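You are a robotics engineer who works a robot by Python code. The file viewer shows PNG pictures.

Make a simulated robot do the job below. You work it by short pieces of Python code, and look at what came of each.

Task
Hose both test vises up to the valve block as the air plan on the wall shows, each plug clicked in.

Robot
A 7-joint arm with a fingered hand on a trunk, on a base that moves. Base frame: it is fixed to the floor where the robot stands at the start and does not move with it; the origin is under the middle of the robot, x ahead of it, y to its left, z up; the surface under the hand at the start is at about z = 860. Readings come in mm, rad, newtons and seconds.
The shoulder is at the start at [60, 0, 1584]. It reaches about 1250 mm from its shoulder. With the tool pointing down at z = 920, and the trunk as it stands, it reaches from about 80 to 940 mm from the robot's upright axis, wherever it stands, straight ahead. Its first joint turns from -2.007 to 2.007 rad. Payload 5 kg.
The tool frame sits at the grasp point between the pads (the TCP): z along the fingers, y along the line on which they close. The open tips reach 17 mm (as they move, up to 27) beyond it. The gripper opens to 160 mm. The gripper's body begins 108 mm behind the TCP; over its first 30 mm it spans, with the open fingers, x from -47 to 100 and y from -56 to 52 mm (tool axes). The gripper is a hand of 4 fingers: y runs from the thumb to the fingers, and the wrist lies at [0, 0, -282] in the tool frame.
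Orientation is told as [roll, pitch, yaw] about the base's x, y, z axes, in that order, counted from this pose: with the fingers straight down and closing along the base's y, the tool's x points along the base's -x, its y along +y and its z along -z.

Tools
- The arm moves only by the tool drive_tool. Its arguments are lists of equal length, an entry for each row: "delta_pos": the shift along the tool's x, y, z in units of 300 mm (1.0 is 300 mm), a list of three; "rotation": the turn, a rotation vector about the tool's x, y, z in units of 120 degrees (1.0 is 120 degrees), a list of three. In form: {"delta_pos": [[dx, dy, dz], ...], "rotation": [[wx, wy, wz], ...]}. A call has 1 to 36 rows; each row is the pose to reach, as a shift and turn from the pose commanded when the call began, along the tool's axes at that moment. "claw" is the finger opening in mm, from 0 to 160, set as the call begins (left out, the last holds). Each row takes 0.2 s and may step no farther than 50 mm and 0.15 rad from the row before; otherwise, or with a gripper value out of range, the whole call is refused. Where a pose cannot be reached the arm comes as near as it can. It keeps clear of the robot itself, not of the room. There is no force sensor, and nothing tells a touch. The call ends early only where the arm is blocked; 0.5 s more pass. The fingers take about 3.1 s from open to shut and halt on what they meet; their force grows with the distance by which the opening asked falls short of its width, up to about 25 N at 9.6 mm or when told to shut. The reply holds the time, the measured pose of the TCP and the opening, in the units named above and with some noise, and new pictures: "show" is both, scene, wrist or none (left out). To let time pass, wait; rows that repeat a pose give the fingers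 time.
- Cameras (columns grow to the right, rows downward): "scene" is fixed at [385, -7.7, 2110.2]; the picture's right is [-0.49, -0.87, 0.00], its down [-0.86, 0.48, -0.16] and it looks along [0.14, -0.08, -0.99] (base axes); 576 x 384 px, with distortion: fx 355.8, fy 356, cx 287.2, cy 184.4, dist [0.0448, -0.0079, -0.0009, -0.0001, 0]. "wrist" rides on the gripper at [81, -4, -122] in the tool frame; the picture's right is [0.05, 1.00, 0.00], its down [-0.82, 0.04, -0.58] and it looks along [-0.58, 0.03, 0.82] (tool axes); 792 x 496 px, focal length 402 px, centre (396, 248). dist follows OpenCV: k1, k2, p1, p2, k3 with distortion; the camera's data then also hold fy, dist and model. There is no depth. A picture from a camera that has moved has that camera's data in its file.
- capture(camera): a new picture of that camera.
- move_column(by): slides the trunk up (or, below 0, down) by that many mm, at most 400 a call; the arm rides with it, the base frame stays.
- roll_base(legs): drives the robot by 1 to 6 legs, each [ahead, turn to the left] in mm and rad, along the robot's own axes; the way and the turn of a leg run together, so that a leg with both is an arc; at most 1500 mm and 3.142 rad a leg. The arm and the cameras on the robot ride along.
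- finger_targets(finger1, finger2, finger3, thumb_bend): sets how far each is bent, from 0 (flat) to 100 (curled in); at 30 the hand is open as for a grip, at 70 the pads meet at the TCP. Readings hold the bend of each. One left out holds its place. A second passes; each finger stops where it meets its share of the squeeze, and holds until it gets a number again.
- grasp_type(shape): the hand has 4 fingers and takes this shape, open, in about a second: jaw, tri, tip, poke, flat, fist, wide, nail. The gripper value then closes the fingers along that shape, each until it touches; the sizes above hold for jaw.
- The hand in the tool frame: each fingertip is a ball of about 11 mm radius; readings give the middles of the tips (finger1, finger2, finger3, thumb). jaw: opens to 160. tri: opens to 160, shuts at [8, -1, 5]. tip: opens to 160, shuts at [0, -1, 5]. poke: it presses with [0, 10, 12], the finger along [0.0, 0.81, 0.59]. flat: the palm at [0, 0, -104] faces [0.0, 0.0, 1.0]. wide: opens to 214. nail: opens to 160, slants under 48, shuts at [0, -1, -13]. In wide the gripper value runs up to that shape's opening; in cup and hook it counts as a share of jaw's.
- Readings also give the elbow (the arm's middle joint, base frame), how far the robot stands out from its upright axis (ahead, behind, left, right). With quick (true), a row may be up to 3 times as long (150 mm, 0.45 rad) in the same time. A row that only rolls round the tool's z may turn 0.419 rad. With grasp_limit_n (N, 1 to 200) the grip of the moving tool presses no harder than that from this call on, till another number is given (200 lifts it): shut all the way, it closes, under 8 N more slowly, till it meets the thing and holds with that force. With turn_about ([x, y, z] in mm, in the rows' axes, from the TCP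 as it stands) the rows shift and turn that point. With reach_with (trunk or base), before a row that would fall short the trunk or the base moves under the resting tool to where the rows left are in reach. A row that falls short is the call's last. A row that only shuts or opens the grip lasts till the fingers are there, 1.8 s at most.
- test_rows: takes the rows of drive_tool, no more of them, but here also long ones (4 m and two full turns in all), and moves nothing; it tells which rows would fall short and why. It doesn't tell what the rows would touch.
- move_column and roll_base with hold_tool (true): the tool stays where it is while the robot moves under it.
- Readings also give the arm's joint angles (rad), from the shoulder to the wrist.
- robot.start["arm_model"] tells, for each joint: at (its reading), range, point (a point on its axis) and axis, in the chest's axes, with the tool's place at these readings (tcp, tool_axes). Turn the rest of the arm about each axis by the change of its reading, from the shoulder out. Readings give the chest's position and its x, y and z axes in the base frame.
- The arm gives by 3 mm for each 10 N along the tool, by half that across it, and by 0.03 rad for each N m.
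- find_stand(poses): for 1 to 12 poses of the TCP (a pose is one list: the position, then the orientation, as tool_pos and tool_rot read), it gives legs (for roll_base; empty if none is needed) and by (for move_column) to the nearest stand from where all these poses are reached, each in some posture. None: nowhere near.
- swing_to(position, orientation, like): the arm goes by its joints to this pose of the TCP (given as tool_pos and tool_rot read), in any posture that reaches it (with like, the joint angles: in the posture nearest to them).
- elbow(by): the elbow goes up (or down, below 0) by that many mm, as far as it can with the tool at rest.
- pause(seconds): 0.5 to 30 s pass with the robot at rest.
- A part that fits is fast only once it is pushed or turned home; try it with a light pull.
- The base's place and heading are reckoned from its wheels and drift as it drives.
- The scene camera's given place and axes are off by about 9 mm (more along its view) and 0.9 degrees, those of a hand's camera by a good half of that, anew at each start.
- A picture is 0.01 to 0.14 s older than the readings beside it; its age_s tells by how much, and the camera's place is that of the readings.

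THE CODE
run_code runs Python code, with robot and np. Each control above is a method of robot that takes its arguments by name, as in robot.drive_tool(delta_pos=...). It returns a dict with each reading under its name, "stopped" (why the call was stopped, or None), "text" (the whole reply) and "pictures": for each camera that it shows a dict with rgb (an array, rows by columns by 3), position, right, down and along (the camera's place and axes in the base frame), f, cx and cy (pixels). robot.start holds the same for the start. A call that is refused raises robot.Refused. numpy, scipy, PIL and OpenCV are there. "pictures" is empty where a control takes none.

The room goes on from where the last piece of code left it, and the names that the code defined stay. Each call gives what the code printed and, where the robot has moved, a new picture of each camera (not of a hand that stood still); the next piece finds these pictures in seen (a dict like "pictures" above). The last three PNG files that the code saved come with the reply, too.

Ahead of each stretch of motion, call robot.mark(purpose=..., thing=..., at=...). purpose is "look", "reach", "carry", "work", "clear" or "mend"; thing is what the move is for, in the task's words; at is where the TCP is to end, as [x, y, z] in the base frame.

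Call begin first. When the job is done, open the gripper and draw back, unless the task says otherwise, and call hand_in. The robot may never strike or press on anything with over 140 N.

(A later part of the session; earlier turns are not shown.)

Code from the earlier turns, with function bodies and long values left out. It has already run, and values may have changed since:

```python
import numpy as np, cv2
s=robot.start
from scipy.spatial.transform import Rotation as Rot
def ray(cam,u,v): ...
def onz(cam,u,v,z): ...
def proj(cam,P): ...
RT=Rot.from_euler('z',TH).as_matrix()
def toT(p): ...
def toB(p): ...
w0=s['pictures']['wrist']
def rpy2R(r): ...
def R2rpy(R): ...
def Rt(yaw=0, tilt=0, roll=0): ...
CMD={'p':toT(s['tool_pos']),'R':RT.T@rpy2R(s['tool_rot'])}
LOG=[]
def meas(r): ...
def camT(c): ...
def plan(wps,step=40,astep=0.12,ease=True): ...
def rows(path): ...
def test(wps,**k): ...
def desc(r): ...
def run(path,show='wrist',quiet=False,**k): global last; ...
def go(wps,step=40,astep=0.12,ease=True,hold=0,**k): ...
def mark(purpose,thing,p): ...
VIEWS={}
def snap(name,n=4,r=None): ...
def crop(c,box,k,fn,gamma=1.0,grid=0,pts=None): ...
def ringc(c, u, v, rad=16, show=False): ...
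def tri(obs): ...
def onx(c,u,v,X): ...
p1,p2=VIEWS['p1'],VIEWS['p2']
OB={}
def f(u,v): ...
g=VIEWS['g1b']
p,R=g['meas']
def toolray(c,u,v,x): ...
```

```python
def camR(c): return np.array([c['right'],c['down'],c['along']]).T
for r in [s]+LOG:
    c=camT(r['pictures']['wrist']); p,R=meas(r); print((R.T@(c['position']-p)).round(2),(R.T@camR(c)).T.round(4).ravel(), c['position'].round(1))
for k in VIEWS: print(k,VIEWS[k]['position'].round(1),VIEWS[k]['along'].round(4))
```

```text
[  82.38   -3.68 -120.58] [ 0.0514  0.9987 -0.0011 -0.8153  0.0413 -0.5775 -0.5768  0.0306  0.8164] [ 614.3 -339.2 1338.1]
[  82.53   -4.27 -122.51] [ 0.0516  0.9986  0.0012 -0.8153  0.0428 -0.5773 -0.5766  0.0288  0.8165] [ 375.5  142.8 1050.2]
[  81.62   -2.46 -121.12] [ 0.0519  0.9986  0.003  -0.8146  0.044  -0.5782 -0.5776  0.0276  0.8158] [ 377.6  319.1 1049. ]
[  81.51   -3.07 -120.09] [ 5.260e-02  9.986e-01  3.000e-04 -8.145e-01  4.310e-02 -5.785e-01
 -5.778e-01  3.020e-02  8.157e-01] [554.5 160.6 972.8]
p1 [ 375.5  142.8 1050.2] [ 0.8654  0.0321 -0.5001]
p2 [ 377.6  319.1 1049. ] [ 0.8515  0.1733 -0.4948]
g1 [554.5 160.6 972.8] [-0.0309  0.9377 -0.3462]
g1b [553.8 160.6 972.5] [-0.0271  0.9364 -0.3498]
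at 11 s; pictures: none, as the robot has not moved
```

```python
from scipy.optimize import least_squares
def nominal():
    ts=[];Rs=[]
    for r in [s]+LOG:
        if 'wrist' in r['pictures']:
            c=camT(r['pictures']['wrist']); p,R=meas(r); ts.append(R.T@(c['position']-p)); Rs.append(R.T@camR(c))
    return np.mean(ts,0),Rot.from_matrix(np.array(Rs)).mean().as_matrix(),np.std(ts,0)
TN,RN,_=nominal(); TN=np.clip(TN,[80.5,-4.5,-122.5],[81.5,-3.5,-121.5]); print(TN)
def toolpose(c):
    R=Rot.from_matrix(camR(c)).as_matrix()@RN.T; return c['position']-R@TN,R
PT={ # name:(x,y,z) parameter names
'vbsFR':('vsx0','vsyR','zs'),'vbsBR':('vsx1','vsyR','zs'),'vbsFL':('vsx0','vsyL','zs'),
'vbFRb':('vx','vyR','zb'),'vbBRb':('vxb','vyR','zb'),'vbFLb':('vx','vyL','zb'),'vbFRt':('vx','vyR','zt'),'vbFLt':('vx','vyL','zt'),'vbBRt':('vxb','vyR','zt'),
'vpFR0':('vpx','vpyR','z0'),'vpFL0':('vpx','vpyL','z0'),'vpFR1':('vpx','vpyR','zb'),
'2B':('vxp','y2B','zp'),'2A':('vxp','y2A','zp'),'1B':('vxp','y1B','zp'),'1A':('vxp','y1A','zp'),
'V2A':('x2','yV2A','zp2'),'V2B':('x2','yV2B','zp2'),'v2sFL':('s2x','s2yL','zs'),'v2sFR':('s2x','s2yR','zs'),'v2pFL0':('p2x','p2yL','z0'),'v2pFR0':('p2x','p2yR','z0'),
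'v1pFR0':('p1x','p1yR','z0'),'v1pFL0':('p1x','p1yL','z0'),'V1A':('x1','yV1A','zp2'),'V1B':('x1','yV1B','zp2')}
INIT=dict(vsx0=615,vsx1=680,vsyR=264,vsyL=455,zs=872,vx=612,vxb=675,vyR=277,vyL=445,zb=872,zt=938,vpx=604,vpyR=255,vpyL=465,z0=861,vxp=612,y2B=301,y2A=341,y1B=381,y1A=421,zp=905,zp2=905,x2=612,yV2A=139,yV2B=95,s2x=610,s2yL=172,s2yR=65,p2x=600,p2yL=181,p2yR=52,p1x=600,p1yR=535,p1yL=665,x1=612,yV1A=622,yV1B=578)
OB.update({('vbsFR','p1'):(539.7,209.8),('vbsBR','p1'):(513,254.2),('vbFRb','p1'):(553.3,212),('vbBRb','p1'):(525.5,254.3),('vbBRt','p1'):(536.3,323.7),('vpFR0','p1'):(529.5,189.7),('vpFR1','p1'):(531,201.3),
('v2sFL','p1'):(423.6,202.7),('v2sFR','p1'):(276.2,197.2),('v2pFL0','p1'):(437,182),('v2pFR0','p1'):(263.8,175.7),
('vbsFR','p2'):(256.7,183.5),('vbsFL','p2'):(503,218),('vbFRb','p2'):(272.3,186.6),('vbFLb','p2'):(489.6,217),('vbFRt','p2'):(255,267.3),('vbFLt','p2'):(498,293),('vbBRt','p2'):(263,305.3),('vpFR0','p2'):(245.3,159.3),('vpFR1','p2'):(242.5,171.5),('vpFL0','p2'):(517.5,199.7),('v2sFL','p2'):(117.6,159),('v2pFL0','p2'):(133.5,139),
('vbsFR','g1b'):(213.5,84),('vbsBR','g1b'):(10,79.5),('vbFRb','g1b'):(225.5,104.3),('vbBRb','g1b'):(38.5,100),('vpFR0','g1b'):(238,35),('vpFR1','g1b'):(231.5,60),('vbFRt','g1b'):(195,275.5),('v1pFR0','g1b'):(339.5,273.3),('v1pFL0','g1b'):(350.5,303)})
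def corr(c,cal):
    d=dict(c); Rc=camR(c); d['position']=c['position']+Rc@cal[:3]; Rn=Rc@Rot.from_rotvec(cal[3:6]).as_matrix()
    d['right'],d['down'],d['along']=Rn.T; return d
def pj(c,P):
    q=(np.asarray(P)-c['position'])@camR(c); return np.stack([c['cx']+c['f']*q[...,0]/q[...,2],c['cy']+c['f']*q[...,1]/q[...,2]],-1)
TIPOBS=[]  # (view, finger idx, radius, silhouette pixel)
for uv in [(345.3,232),(312,199.7),(335,210),(340,253)]: TIPOBS.append(('g1b',3,13,uv))
for uv in [(445.5,235),(474,207),(453,216),(452,254)]: TIPOBS.append(('g1b',1,11,uv))
for uv in [(194.3,227),(151,193.7),(183,204)]: TIPOBS.append(('p2',3,13,uv))
def BA(verbose=True,wt=1.):
    global CAL,W,PSI
    keys=list(INIT); vs=sorted({v for _,v in OB})
    def un(x): return x[:6],x[6],dict(zip(keys,x[7:7+len(keys)])),x[7+len(keys):].reshape(-1,6)
    def res(x,det=False):
        cal,psi,w,dv=un(x); out=[cal[:3]/5,cal[3:]/0.009,[psi/0.02],(dv[:,:3]/0.3).ravel(),(dv[:,3:]/0.001).ravel(),[(w[k]-INIT[k])/100 for k in keys]]
        cs={v:corr(corr(VIEWS[v],cal),dv[i]) for i,v in enumerate(vs)}; D={}
        for (n,v),uv in OB.items():
            a,b,z=[w[k] for k in PT[n]]; X=np.array([a-psi*(b-340),b+psi*(a-612),z])
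            e=pj(cs[v],X)-uv; D[(n,v)]=e; out.append(e/(0.35 if n[0] in '12V' else 0.7))
        for v,i,rad,uv in TIPOBS:
            c=corr(VIEWS[v],cal); p,R=toolpose(VIEWS[v]); o,d=ray(c,*uv); q=p+R@VIEWS[v]['tips'][i]-o
            e=np.linalg.norm(np.cross(q,d))-rad; D[(v,i,uv)]=e; out.append([wt*e/1.0])
        return D if det else np.concatenate(out)
    x0=np.r_[np.zeros(7),[INIT[k] for k in keys],np.zeros(6*len(vs))]
    sol=least_squares(res,x0,x_scale='jac',loss='soft_l1',f_scale=2)
    CAL,PSI,W,dv=un(sol.x); sd=np.sqrt(np.diag(np.linalg.inv(sol.jac.T@sol.jac)))
    print('cal',CAL[:3].round(2),np.degrees(CAL[3:]).round(2),'sd',sd[:3].round(2),np.degrees(sd[3:6]).round(2),'psi',round(np.degrees(PSI),2),'cost',round(sol.cost,1))
    print({k:(round(float(W[k]),1),round(float(q),1)) for k,q in zip(keys,sd[7:]) if verbose or k in('z0','zp','zp2','vxp','x1','x2') or k[0]=='y'})
    if verbose:
        print(dv.round(4))
        print({k:np.round(e,1).tolist() for k,e in res(sol.x,True).items()})
def port(n):
    a,b,z=[W[k] for k in PT[n]]; return np.array([a-PSI*(b-340),b+PSI*(a-612),z])
BA(); BA(False,0.01);BA(False)
```

```text
[  81.5   -3.5 -121.5]
cal [ 1.000e-02 -1.680e+00 -1.166e+01] [-0.29  0.24  0.27] sd [0.79 0.69 0.76] [0.17 0.24 0.14] psi 0.79 cost 23.3
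{'vsx0': (614.1, 0.6), 'vsx1': (684.7, 0.9), 'vsyR': (264.3, 0.9), 'vsyL': (455.1, 1.2), 'zs': (872.3, 0.8), 'vx': (614.0, 0.6), 'vxb': (683.9, 0.8), 'vyR': (275.4, 0.8), 'vyL': (443.6, 1.0), 'zb': (871.8, 0.8), 'zt': (939.0, 0.7), 'vpx': (604.1, 0.6), 'vpyR': (254.4, 0.8), 'vpyL': (464.3, 1.2), 'z0': (860.1, 0.8), 'vxp': (614.1, 0.5), 'y2B': (299.4, 0.7), 'y2A': (339.8, 0.7), 'y1B': (380.1, 0.8), 'y1A': (420.3, 0.9), 'zp': (904.3, 0.7), 'zp2': (904.2, 1.0), 'x2': (614.6, 1.2), 'yV2A': (140.0, 0.7), 'yV2B': (95.3, 0.8), 's2x': (609.1, 0.9), 's2yL': (173.5, 0.9), 's2yR': (61.9, 1.0), 'p2x': (599.7, 0.9), 'p2yL': (182.8, 0.9), 'p2yR': (52.7, 1.0), 'p1x': (600.7, 1.4), 'p1yR': (538.8, 4.1), 'p1yL': (676.0, 7.2), 'x1': (612.0, 100.0), 'yV1A': (622.0, 100.0), 'yV1B': (578.0, 100.0)}
[[-6.600e-02 -6.620e-02  2.300e-02 -1.000e-04 -1.000e-04  7.000e-04]
 [ 1.094e-01 -1.340e-01 -4.400e-03  5.000e-04  4.000e-04 -1.000e-04]
 [-1.083e-01  1.544e-01 -1.027e-01 -4.000e-04 -4.000e-04 -6.000e-04]]
{('V2A', 'p1'): [0.0, -0.0], ('V2B', 'p1'): [0.0, -0.0], ('V2A', 'p2'): [-0.0, 0.1], ('2B', 'p2'): [-0.0, -0.1], ('2A', 'p2'): [0.0, -0.1], ('1B', 'p2'): [0.0, -0.1], ('1A', 'p2'): [-0.0, 0.0], ('2B', 'g1b'): [-0.1, 0.1], ('vbsFR', 'p1'): [-0.0, 0.8], ('vbsBR', 'p1'): [0.2, 0.1], ('vbFRb', 'p1'): [0.4, -1.4], ('vbBRb', 'p1'): [-0.3, -0.4], ('vbBRt', 'p1'): [0.2, -0.3], ('vpFR0', 'p1'): [-0.5, -0.1], ('vpFR1', 'p1'): [0.3, 0.7], ('v2sFL', 'p1'): [0.2, -0.2], ('v2sFR', 'p1'): [0.0, -0.2], ('v2pFL0', 'p1'): [-0.0, 0.4], ('v2pFR0', 'p1'): [-0.0, 0.0], ('vbsFR', 'p2'): [0.4, 0.1], ('vbsFL', 'p2'): [-0.0, 0.2], ('vbFRb', 'p2'): [0.6, -1.3], ('vbFLb', 'p2'): [-0.1, -1.2], ('vbFRt', 'p2'): [-0.0, 0.4], ('vbFLt', 'p2'): [0.1, 0.7], ('vbBRt', 'p2'): [0.5, 0.5], ('vpFR0', 'p2'): [-0.5, 0.2], ('vpFR1', 'p2'):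 [-1.2, 0.8], ('vpFL0', 'p2'): [-0.1, 0.5], ('v2sFL', 'p2'): [-0.2, 0.6], ('v2pFL0', 'p2'): [0.0, -0.4], ('vbsFR', 'g1b'): [0.3, -0.2], ('vbsBR', 'g1b'): [0.0, -0.4], ('vbFRb', 'g1b'): [0.5, -0.1], ('vbBRb', 'g1b'): [-0.0, 0.0], ('vpFR0', 'g1b'): [-0.4, -0.3], ('vpFR1', 'g1b'): [1.0, 1.6], ('vbFRt', 'g1b'): [-1.3, -0.7], ('v1pFR0', 'g1b'): [-0.2, 0.1], ('v1pFL0', 'g1b'): [0.2, -0.1], ('g1b', 3, (345.3, 232)): 0.1, ('g1b', 3, (312, 199.7)): 1.0, ('g1b', 3, (335, 210)): 0.5, ('g1b', 3, (340, 253)): 0.1, ('g1b', 1, (445.5, 235)): -0.2, ('g1b', 1, (474, 207)): 0.4, ('g1b', 1, (453, 216)): -0.0, ('g1b', 1, (452, 254)): 0.3, ('p2', 3, (194.3, 227)): -0.9, ('p2', 3, (151, 193.7)): -0.3, ('p2', 3, (183, 204)): -1.0}
cal [  0.2   -3.75 -11.32] [-0.36  0.14  0.28] sd [1.1  5.17 2.65] [0.18 0.25 0.15] psi 0.75 cost 21.3
{'z0': (858.2, 5.7), 'vxp': (614.2, 0.9), 'y2B': (299.0, 1.0), 'y2A': (339.5, 1.0), 'y1B': (379.9, 0.9), 'y1A': (420.2, 1.0), 'zp': (902.4, 5.7), 'zp2': (902.6, 5.8), 'x2': (614.2, 1.3), 'yV2A': (139.5, 1.1), 'yV2B': (94.8, 1.2), 'x1': (612.0, 100.0), 'yV1A': (622.0, 100.0), 'yV1B': (578.0, 100.0)}
cal [ 1.000e-02 -1.680e+00 -1.166e+01] [-0.29  0.24  0.27] sd [0.79 0.69 0.76] [0.17 0.24 0.14] psi 0.79 cost 23.3
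{'z0': (860.1, 0.8), 'vxp': (614.1, 0.5), 'y2B': (299.4, 0.7), 'y2A': (339.8, 0.7), 'y1B': (380.1, 0.8), 'y1A': (420.3, 0.9), 'zp': (904.3, 0.7), 'zp2': (904.2, 1.0), 'x2': (614.6, 1.2), 'yV2A': (140.0, 0.7), 'yV2B': (95.3, 0.8), 'x1': (612.0, 100.0), 'yV1A': (622.0, 100.0), 'yV1B': (578.0, 100.0)}
at 11 s; pictures: none, as the robot has not moved
```

```python
def C(n): return corr(VIEWS[n],CAL)
def toolray(n,u,v,x):
    p,R=toolpose(VIEWS[n]); o,d=ray(C(n),u,v); o=R.T@(o-p); d=R.T@d; return o+d*(x-o[0])/d[0]
p,R=toolpose(g); print(p, R.T@(port('vbFRt')-p))
for x in (11,14,17):
    print(x,toolray('g1b',149,302,x).round(1),toolray('g1b',92,325,x).round(1),toolray('g1b',270,234,x).round(1),toolray('g1b',233,240,x).round(1), '| f2',toolray('g1b',532,242,x).round(1),toolray('g1b',612,318,x).round(1))
for n,uv in {'tip':(362.5,116),'shoulder':(342.5,114.3),'blue0':(328.3,112),'blue1':(296,106.5),'cone':(283,103)}.items(): print(n,onz(C('p2'),*uv,867).round(1))
for n,uv in {'cornerL':(396.5,126),'cornerR':(434.5,127),'topfrontL':(405,162),'topfrontR':(422.5,162.3),'topbackL':(406,135),'topbackR':(425,135.5),'shL':(405,169.5),'shR':(421,170)}.items(): print(n,onz(C('g1b'),*uv,867 if 'corner' in n else 874).round(1))
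print(tri([(C('p2'),(328.3,112)),(C('g1b'),(413.7,150))]))
```

```text
[550.56671994 296.38674127 917.91619853] [  4.47729612 -64.17677753 -29.77467836]
11 [ 11.  -66.6 -49.6] [ 11.  -76.4 -58.5] [ 11.  -42.7 -14.6] [ 11.  -53.9 -19. ] | f2 [ 11.   49.  -13.2] [ 11.   61.3 -49.9]
14 [ 14.  -64.2 -52.7] [ 14.  -73.6 -61.2] [ 14.  -41.2 -19. ] [ 14.  -52.  -23.2] | f2 [ 14.   47.  -17.7] [ 14.   58.9 -53. ]
17 [ 17.  -61.8 -55.7] [ 17.  -70.9 -63.9] [ 17.  -39.8 -23.4] [ 17.  -50.1 -27.5] | f2 [ 17.   44.9 -22.2] [ 17.   56.4 -56. ]
tip [538.8 330.2 867. ]
shoulder [540.3 318.4 867. ]
blue0 [540.6 310.  867. ]
blue1 [540.9 291.2 867. ]
cone [540.1 283.8 867. ]
cornerL [549.6 291.9 867. ]
cornerR [533.4 291.8 867. ]
topfrontL [545.  308.8 874. ]
topfrontR [537.  308.6 874. ]
topbackL [545.8 288.4 874. ]
topbackR [537.9 288.3 874. ]
shL [544.7 315.3 874. ]
shR [537.  315.4 874. ]
(array([540.90151665, 309.98978352, 866.60672387]), [[-0.0, -0.1], [-0.0, 0.0]])
at 11 s; pictures: none, as the robot has not moved
```

```python
for k in ['p1','p2']:
    p,R=toolpose(VIEWS[k]); cp,cR=VIEWS[k]['cmd']; print(k,(p-cp).round(2),np.degrees(Rot.from_matrix(R@cR.T).as_rotvec()).round(2))
p,R=toolpose(camT(w0)); print((p-toT(s['tool_pos'])).round(2),np.degrees(Rot.from_matrix(R@(RT.T@rpy2R(s['tool_rot'])).T).as_rotvec()).round(2))
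CMD['p']=CMD['p']+[0.7,-2.0,-1.0]
def here(c=None):
    c=c or camT(robot.capture(camera='wrist')['pictures']['wrist']); return toolpose(c)
def err():
    p,R=here(); e=np.degrees(Rot.from_matrix(R@CMD['R'].T).as_rotvec()); print('cam-based pos',p.round(1),'err',(p-CMD['p']).round(1),e.round(2)); return p,R
mark('mend','blue hose plug',[536,296,892])
r=go([([535,295,918],Rt(87,35,1.5)),([536,296,892],Rt(86,35,1.5))],step=10,claw=30); print(r['fingertips'],r['bend'])
err(); c=snap('g2'); crop(c,(200,100,600,350),4,'a.png',.7,10)
```

```text
p1 [ 0.31 -3.28 -1.1 ] [-0.07  0.29  0.22]
p2 [ 0.61 -1.64 -1.54] [-0.3  -0.12 -0.25]
[-0.87 -0.37 -0.96] [ 0.09  0.07 -0.03]
t 12.3 pos [536.  296.9 893.8] err [0.  0.9 1.8] rot err [-0.16 -0.08  0.06] open 29.9 stopped None q [0.387, 1.489, 0.192, 1.791, -1.173, -0.454, -1.878]
[[29.5, 125.4, -15.6], [0.1, 25.1, 6.5], [-30.6, 120.4, -9.8], [0.0, -27.0, 4.7]] [1.0, 63.0, 5.0, 63.0]
cam-based pos [535.7 297.2 892.1] err [-0.3  1.2  0.1] [-0.15 -0.13  0.12]
at 12 s; pictures: scene, wrist, a.png
```

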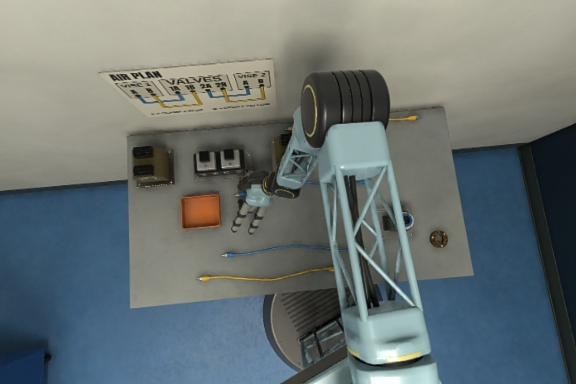

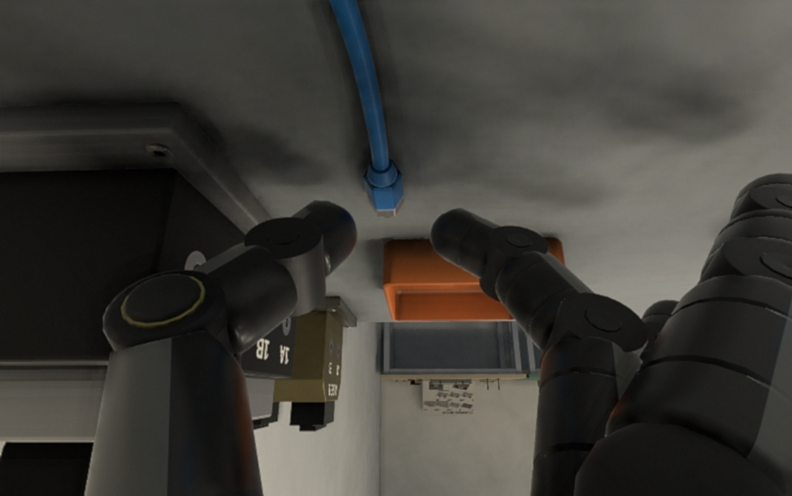

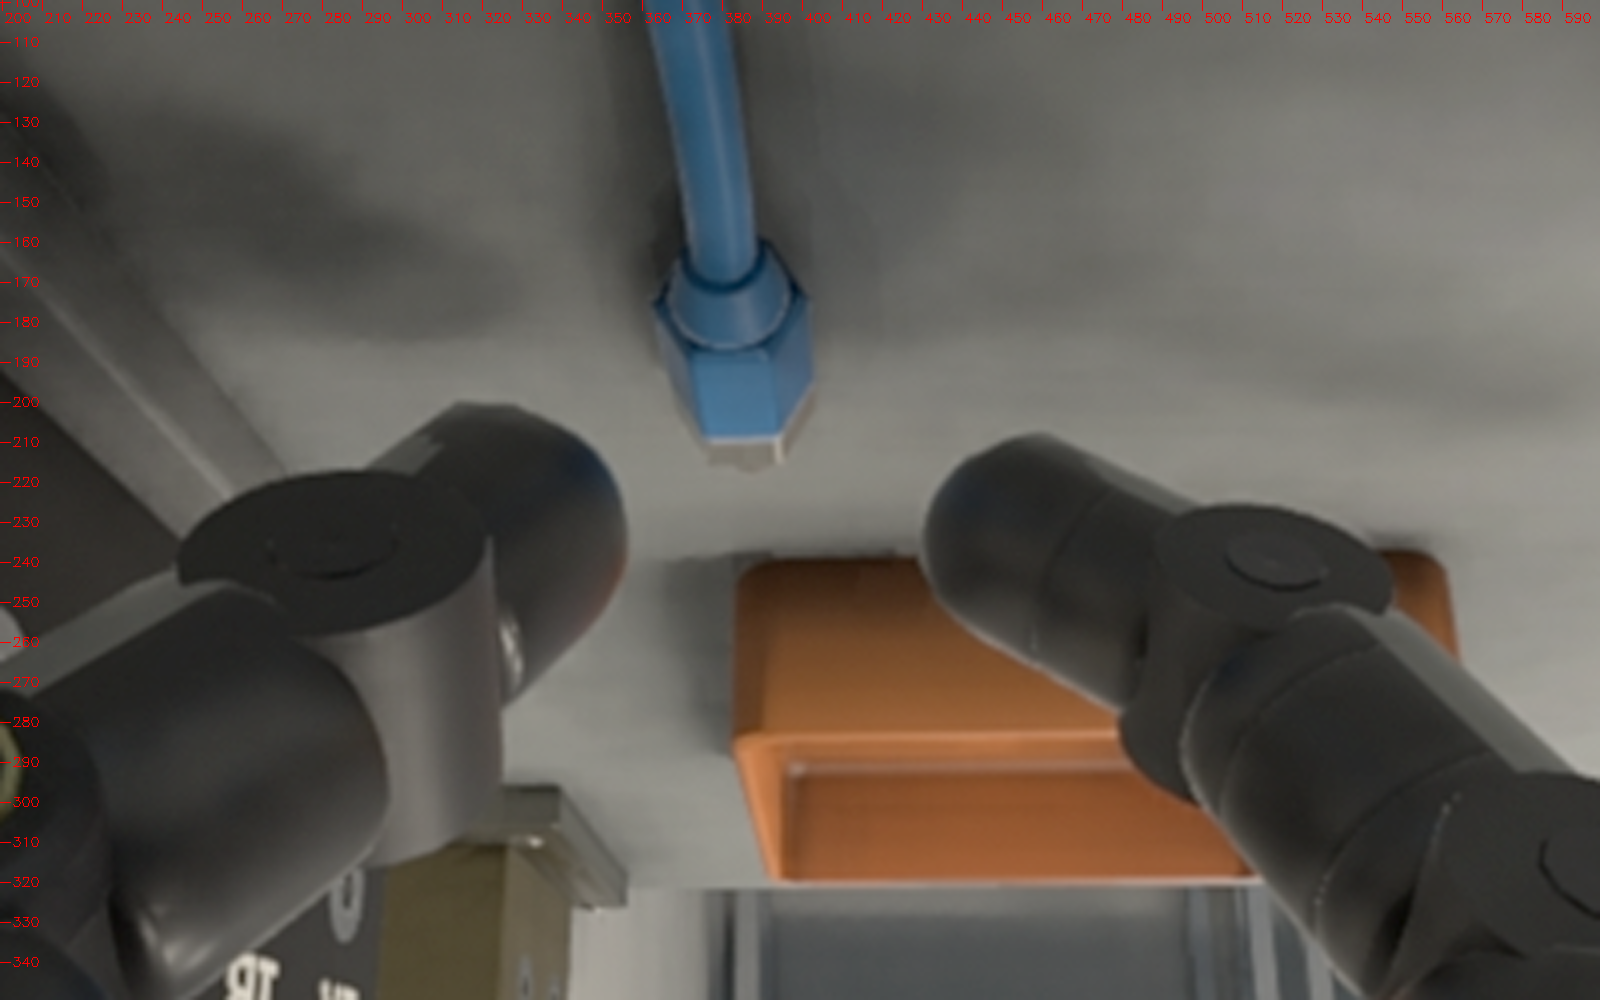

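```python
mark('reach','blue hose plug',[538,296,876.5])
r=go([([538,296,876.5],Rt(87,35,1.5))],step=6); err(); c=snap('g3'); crop(c,(280,150,520,300),6,'a.png',.7,10)
r=go([(CMD['p'],CMD['R'])],claw=0); print(r['fingertips'],r['bend']); err(); c=snap('g4'); crop(c,(280,150,520,300),6,'b.png',.7,10)
```

```text
t 13.6 pos [537.8 297.5 880.3] err [-0.2  1.5  3.8] rot err [ 0.16 -0.53 -0.27] open 30.4 stopped None q [0.384, 1.517, 0.188, 1.759, -1.185, -0.459, -1.878]
cam-based pos [536.8 298.3 879.9] err [-1.2  2.3  3.4] [-0.02 -0.51 -0.3 ]
t 15.5 pos [538.5 297.2 880. ] err [0.5 1.2 3.5] rot err [ 0.16 -0.53 -0.27] open 3.1 stopped None q [0.384, 1.517, 0.188, 1.758, -1.185, -0.459, -1.878]
[[29.9, 119.0, -10.0], [0.4, 7.9, 7.1], [-30.8, 122.1, -11.6], [-0.3, -16.1, 4.6]] [6.0, 71.0, 5.0, 68.0]
cam-based pos [539.  296.4 878.6] err [1.  0.4 2.1] [ 0.04 -0.48 -0.32]
at 16 s; pictures: scene, wrist, a.png, b.png
```

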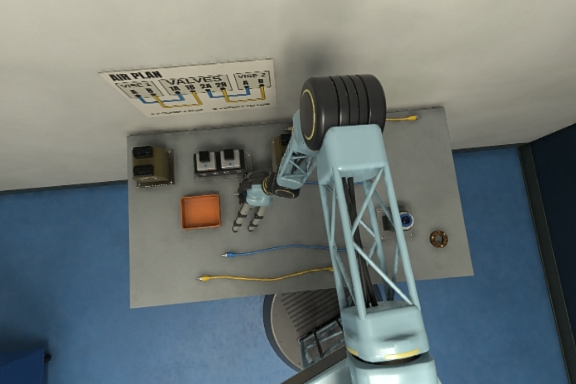

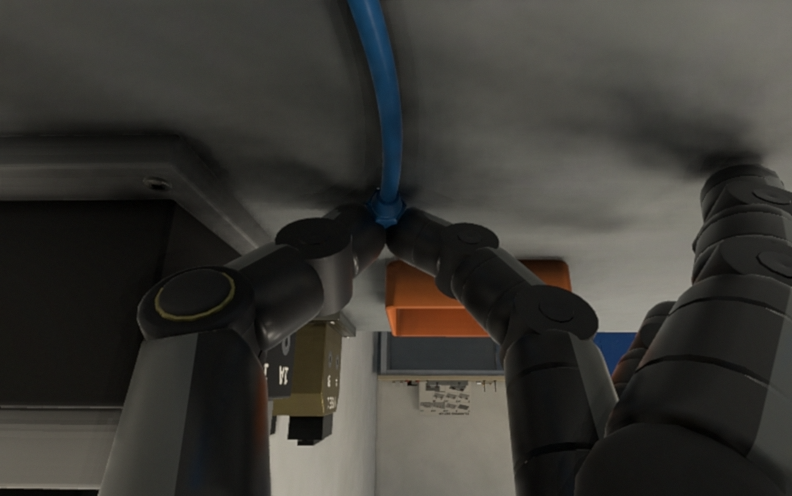

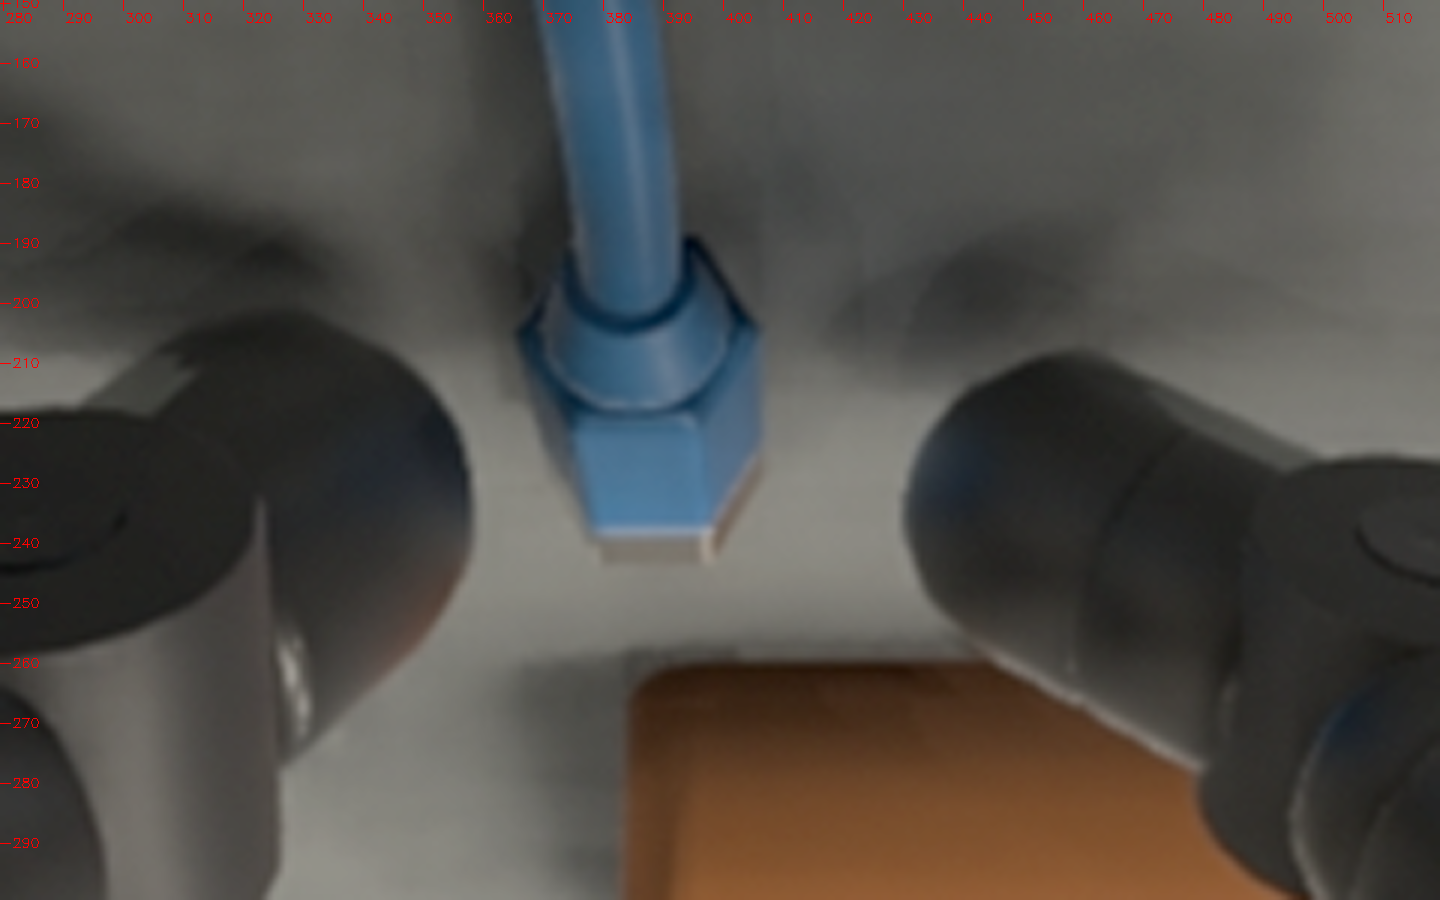

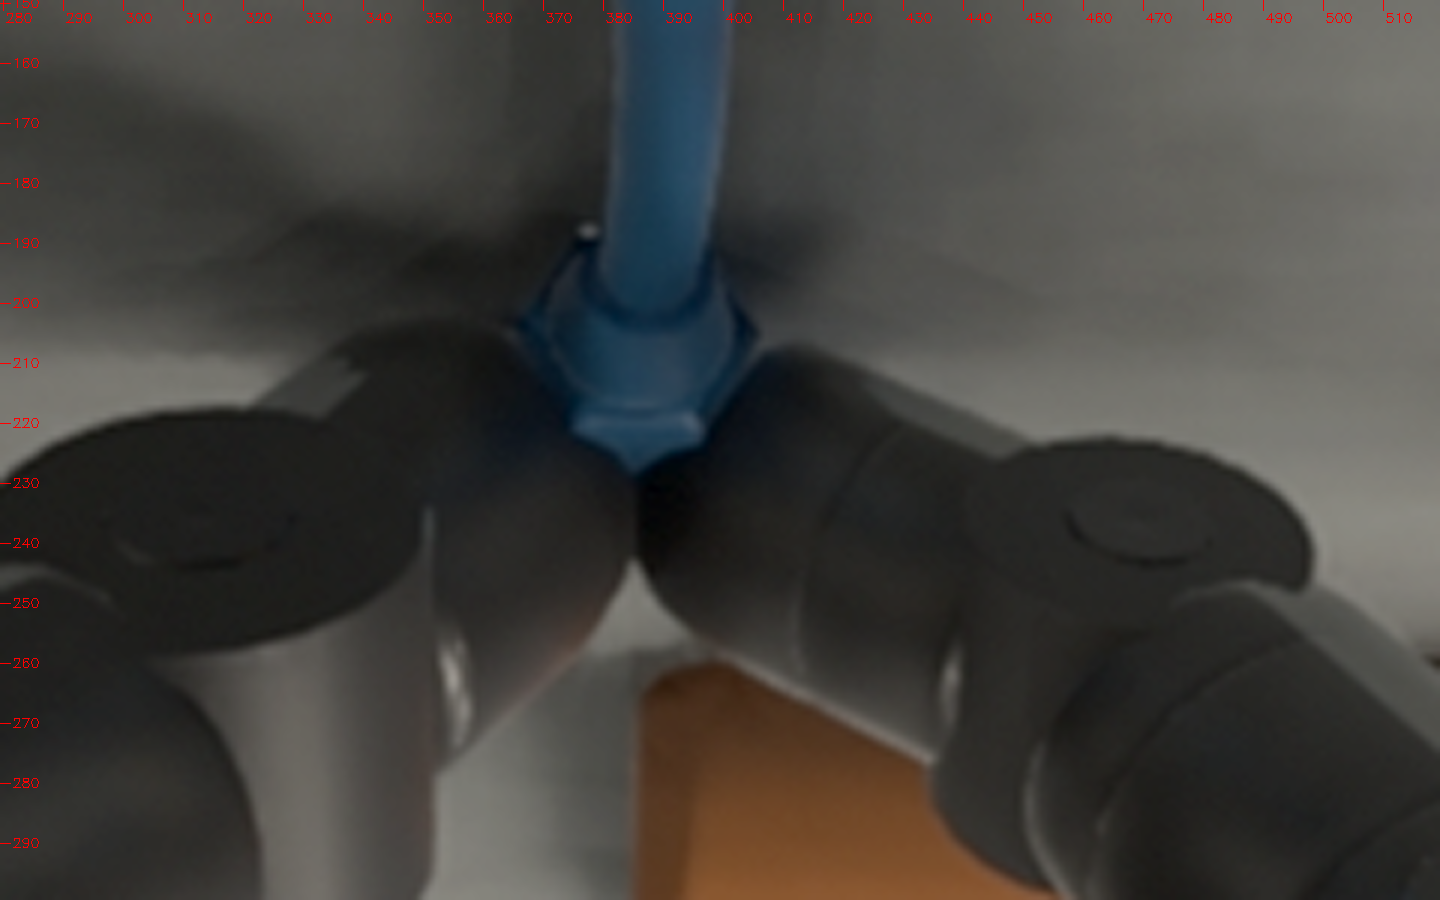

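```python
mark('mend','blue hose plug',[538,296,870.5])
r=go([(CMD['p'],CMD['R'])],claw=28,show=None)
r=go([([537.5,296.5,871],Rt(87,35,1.5))],step=4); print(r['fingertips'],r['bend']); err(); c=snap('g5'); crop(c,(280,150,520,300),6,'a.png',.7,10)
```

```text
t 17.5 pos [536.4 297.2 879.2] err [-1.6  1.2  2.7] rot err [ 0.16 -0.48 -0.12] open 35.5 stopped None q [0.384, 1.518, 0.187, 1.759, -1.192, -0.459, -1.878]
t 18.5 pos [539.4 297.2 879.1] err [1.9 0.7 8.1] rot err [ 0.15 -1.46 -0.58] open 31.9 stopped None q [0.374, 1.518, 0.178, 1.763, -1.147, -0.478, -1.916]
[[29.6, 123.1, -13.3], [0.1, 23.6, 5.9], [-30.3, 122.0, -12.5], [-0.2, -30.2, 4.0]] [3.0, 63.0, 3.0, 61.0]
cam-based pos [538.5 297.  879.8] err [1.  0.5 8.8] [ 0.17 -1.39 -0.52]
at 18 s; pictures: scene, wrist, a.png
```

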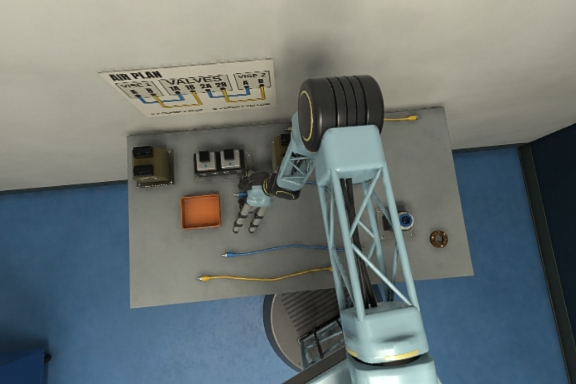

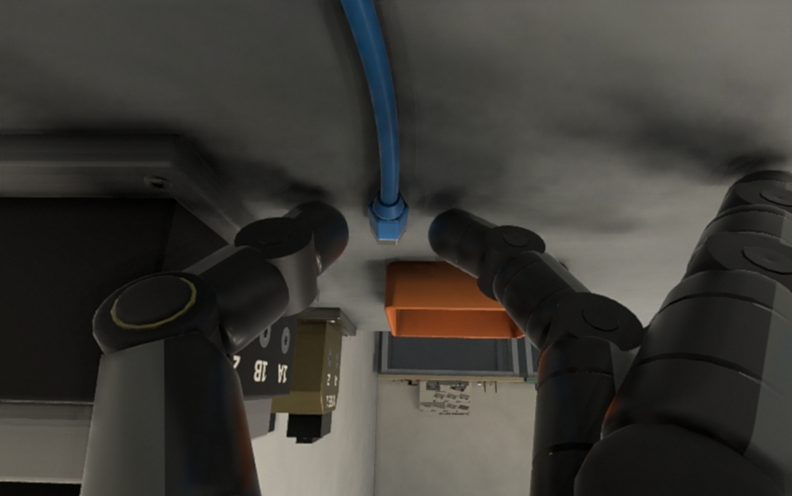

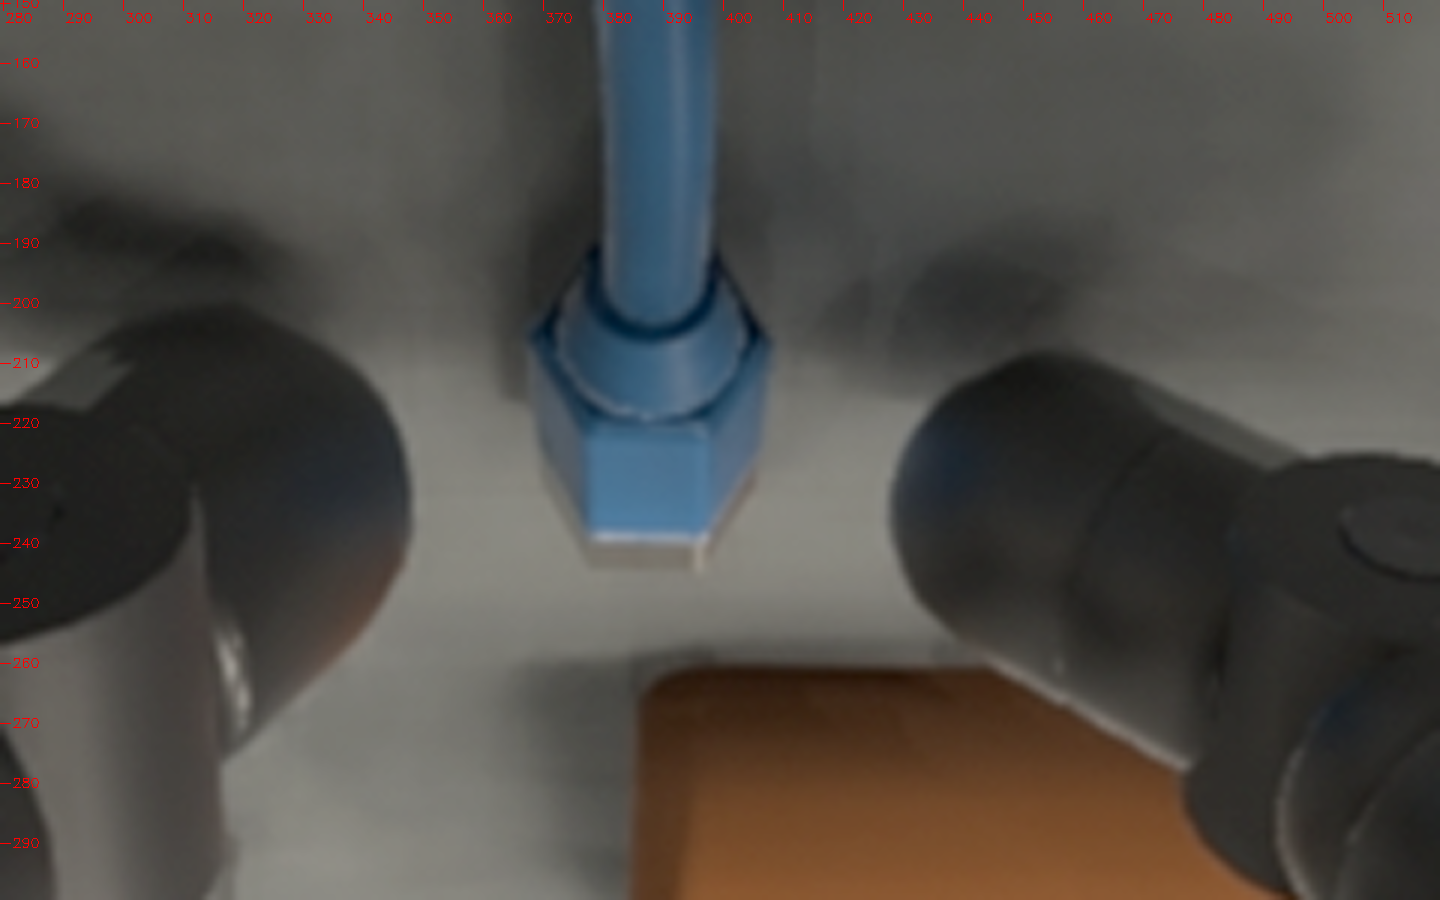

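```python
crop(VIEWS['g5'],(0,100,400,450),4,'a.png',.5,10)
r=robot.capture(camera='scene'); crop(r['pictures']['scene'],(200,140,320,245),10,'b.png',.7)
```

```text
at 18 s; pictures: a.png, b.png
```

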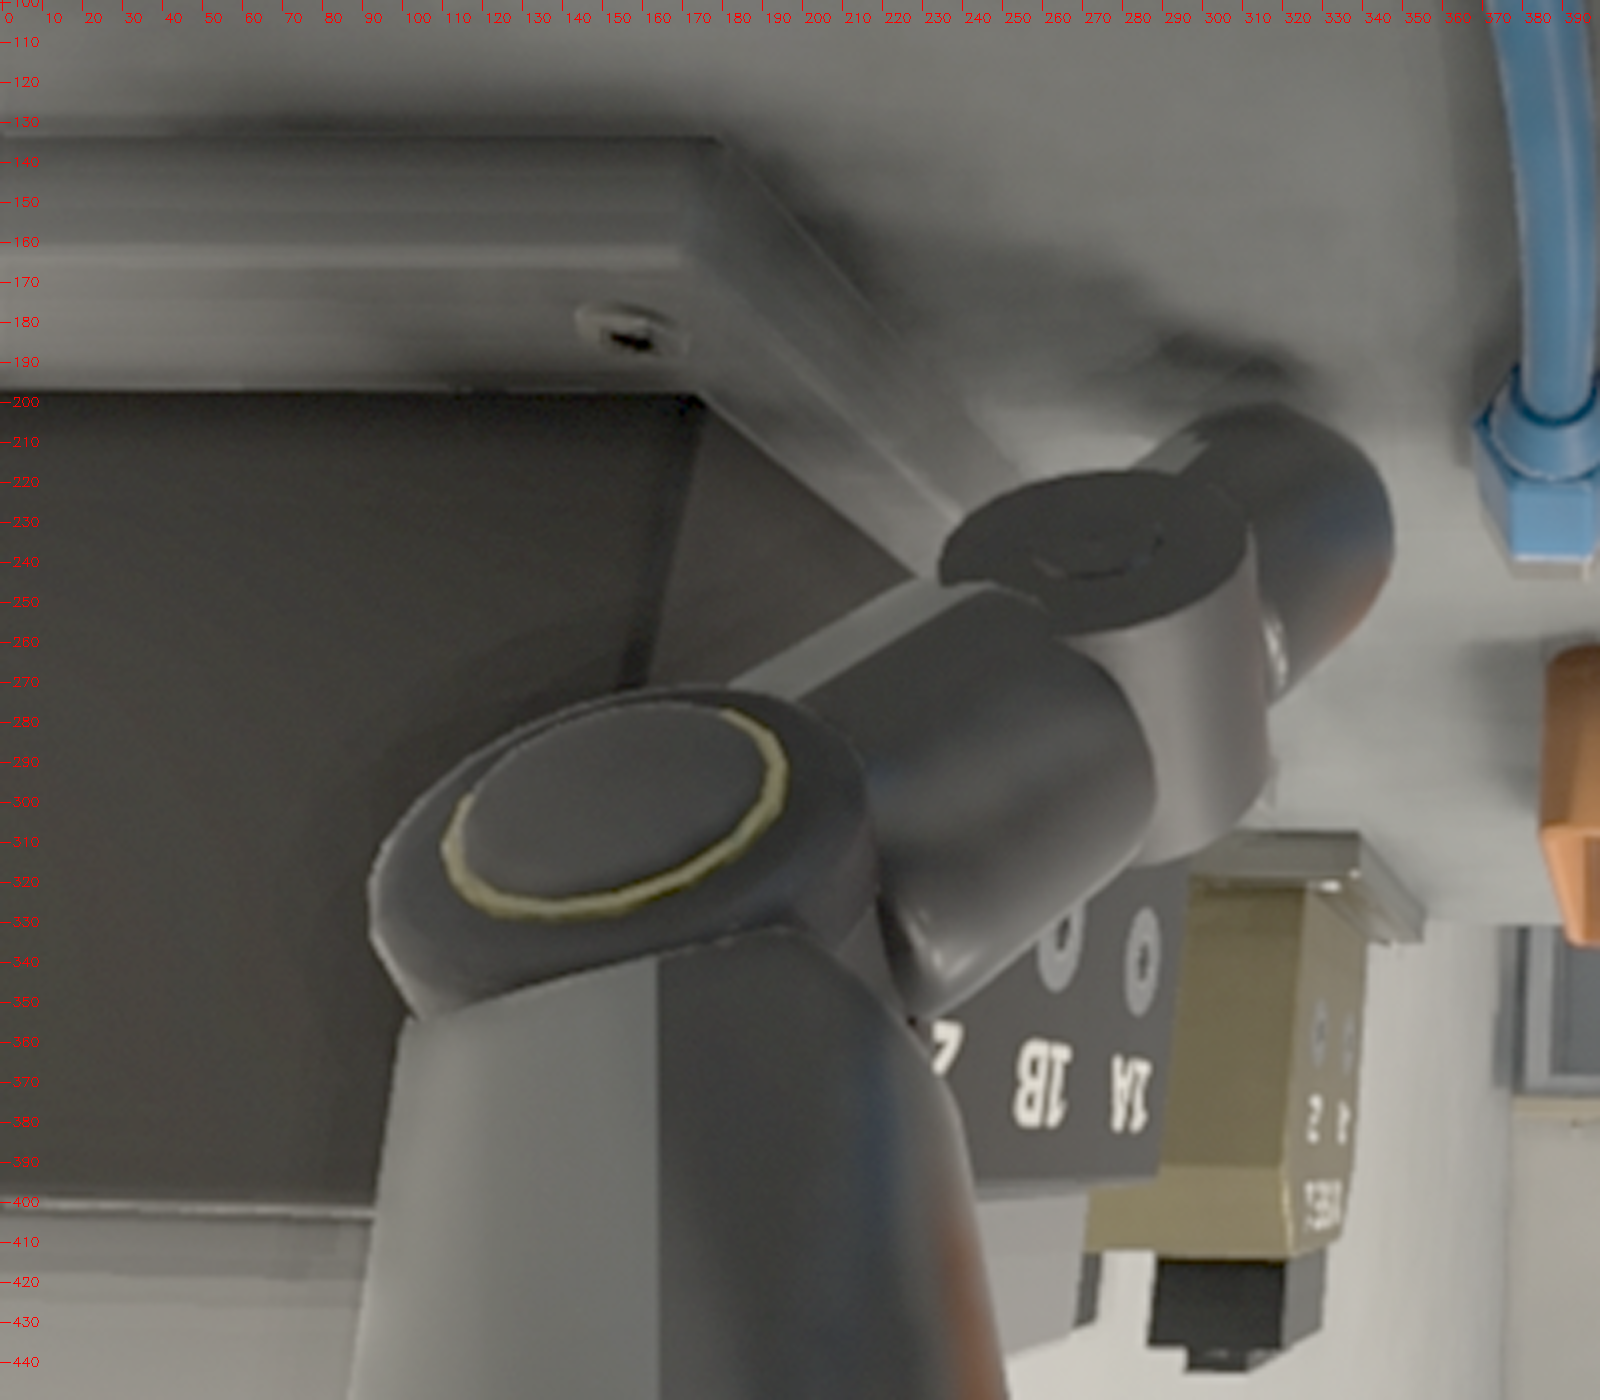

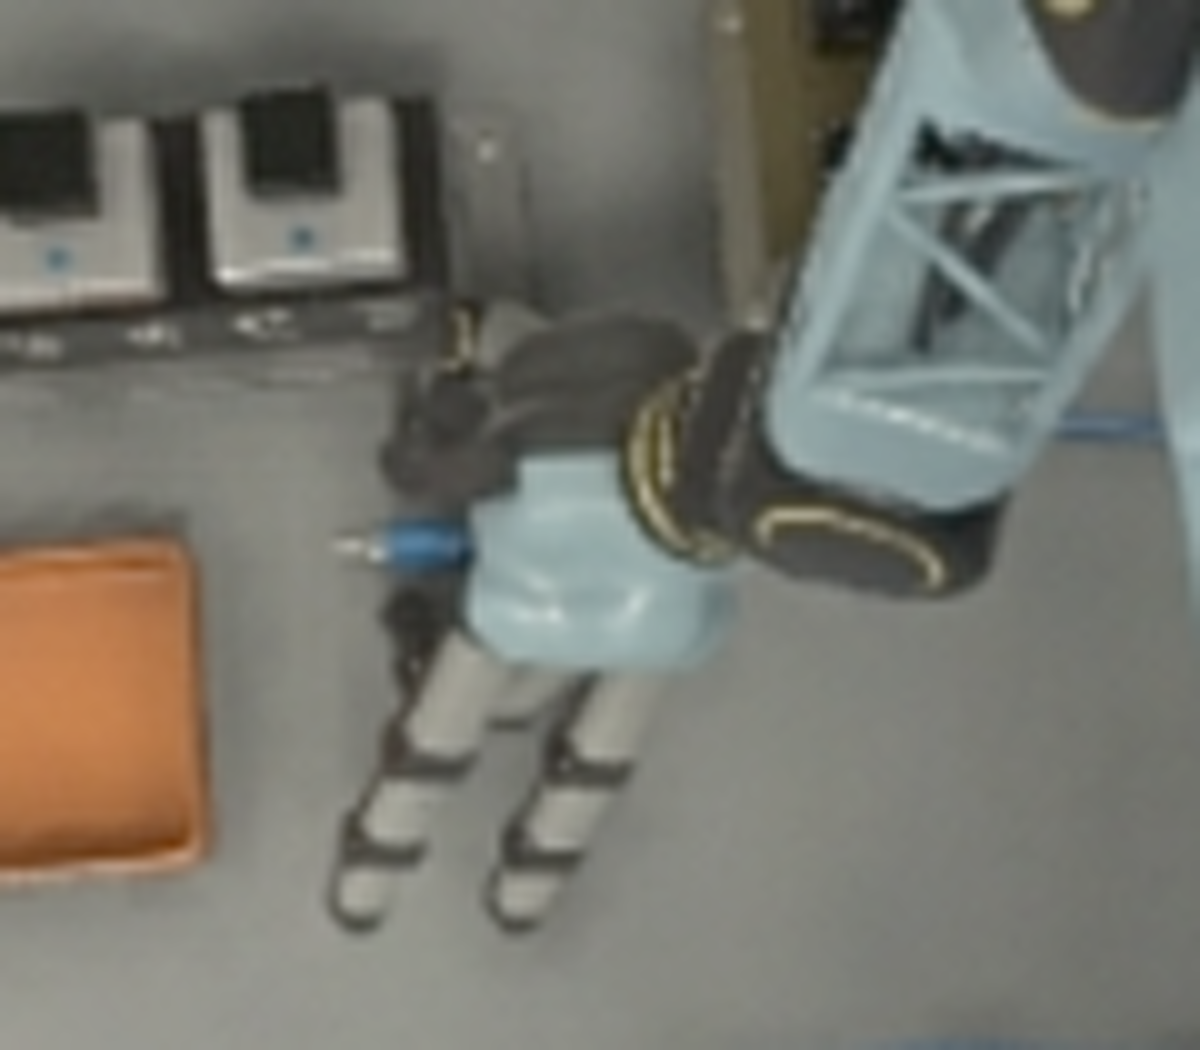

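```python
OB.update({('vbsFR','g5'):(157,184),('vbFRb','g5'):(174,198),('vpFR0','g5'):(179,133.5),('1A','g5'):(284.8,339.6),('1B','g5'):(264.3,332.5),('v1pFR0','g5'):(338.7,307),('v1pFL0','g5'):(355.3,328.5),('vbFLt','g5'):(289,394.5),('V1B','g5'):(329,358),('V1A','g5'):(336.5,360.5)})
del OB[('V1B','g5')],OB[('V1A','g5')]
def pnp(view,names=None,sp=1.0,sr=0.003,verbose=True):
    c0=C(view); obs=[(n,uv) for (n,v),uv in OB.items() if v==view and (names is None or n in names)]
    def res(x):
        c=corr(c0,x); return np.concatenate([x[:3]/sp,x[3:]/sr]+[(pj(c,port(n))-uv)/(0.3 if n[0] in '12V' else 0.8) for n,uv in obs])
    sol=least_squares(res,np.zeros(6),x_scale=[1,1,1,.003,.003,.003],loss='soft_l1',f_scale=2); c=corr(c0,sol.x)
    if verbose: print('pnp',sol.x[:3].round(2),np.degrees(sol.x[3:]).round(2),{n:(pj(c,port(n))-uv).round(1).tolist() for n,uv in obs})
    return c
def toolfromcal(c):
    Rn=camR(c)@Rot.from_rotvec(CAL[3:6]).as_matrix().T; pos=c['position']-Rn@CAL[:3]; R=Rot.from_matrix(Rn).as_matrix()@RN.T; return pos-R@TN,R
c=pnp('g5',sp=3,sr=.01); p,R=toolfromcal(c); print(p, (p+VIEWS['g5']['tips']@R.T).round(1))
print([onz(c,*uv,867).round(1) for uv in [(367.5,206.5),(408.5,206.5)]],[onz(c,*uv,874).round(1) for uv in [(377.5,238.5),(397.5,239)]])
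print(pj(c,p+VIEWS['g5']['tips']@R.T))
```

```text
pnp [-1.63 -1.41  1.65] [-0.03  0.21 -0.12] {'vbsFR': [-0.4, 0.1], 'vbFRb': [1.8, 0.1], 'vpFR0': [-0.8, 0.0], '1A': [-0.1, 0.4], '1B': [0.1, -0.5], 'v1pFR0': [-0.2, 0.7], 'v1pFL0': [0.3, -0.9], 'vbFLt': [-0.2, 0.6]}
[539.57005409 298.06876115 878.04593843] [[414.8 273.3 872. ]
 [516.2 302.7 873.2]
 [418.8 322.5 905.9]
 [569.9 298.8 874.9]]
[array([549.4, 290.2, 867. ]), array([533.6, 289.6, 867. ])] [array([546.2, 306.4, 874. ]), array([537.8, 306.6, 874. ])]
[[765.08755967 204.88904179]
 [450.61262398 234.79577233]
 [678.18530459 328.01606719]
 [317.03209901 232.80200869]]
at 18 s; pictures: none, as the robot has not moved
```

```python
mark('mend','blue hose plug',[539,297,877.5])
r=go([([539,296.5,877.5],Rt(88,35,1.5))],step=8,claw=0,grasp_limit_n=6,hold=10); print(r['fingertips'],r['bend']); err(); c=snap('g6'); crop(c,(280,150,520,300),6,'a.png',.6,10)
```

```text
t 20.9 pos [538.6 299.8 879.8] err [-0.4  3.3  2.3] rot err [0.21 0.23 0.06] open 2.8 stopped None q [0.391, 1.518, 0.199, 1.744, -1.272, -0.436, -1.813]
[[30.2, 110.1, -4.3], [0.4, 7.4, 5.9], [-30.9, 104.3, -0.9], [0.3, -16.8, 3.6]] [14.0, 71.0, 19.0, 67.0]
cam-based pos [538.1 299.1 879.4] err [-0.9  2.6  1.9] [0.04 0.27 0.13]
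at 21 s; pictures: scene, wrist, a.png
```

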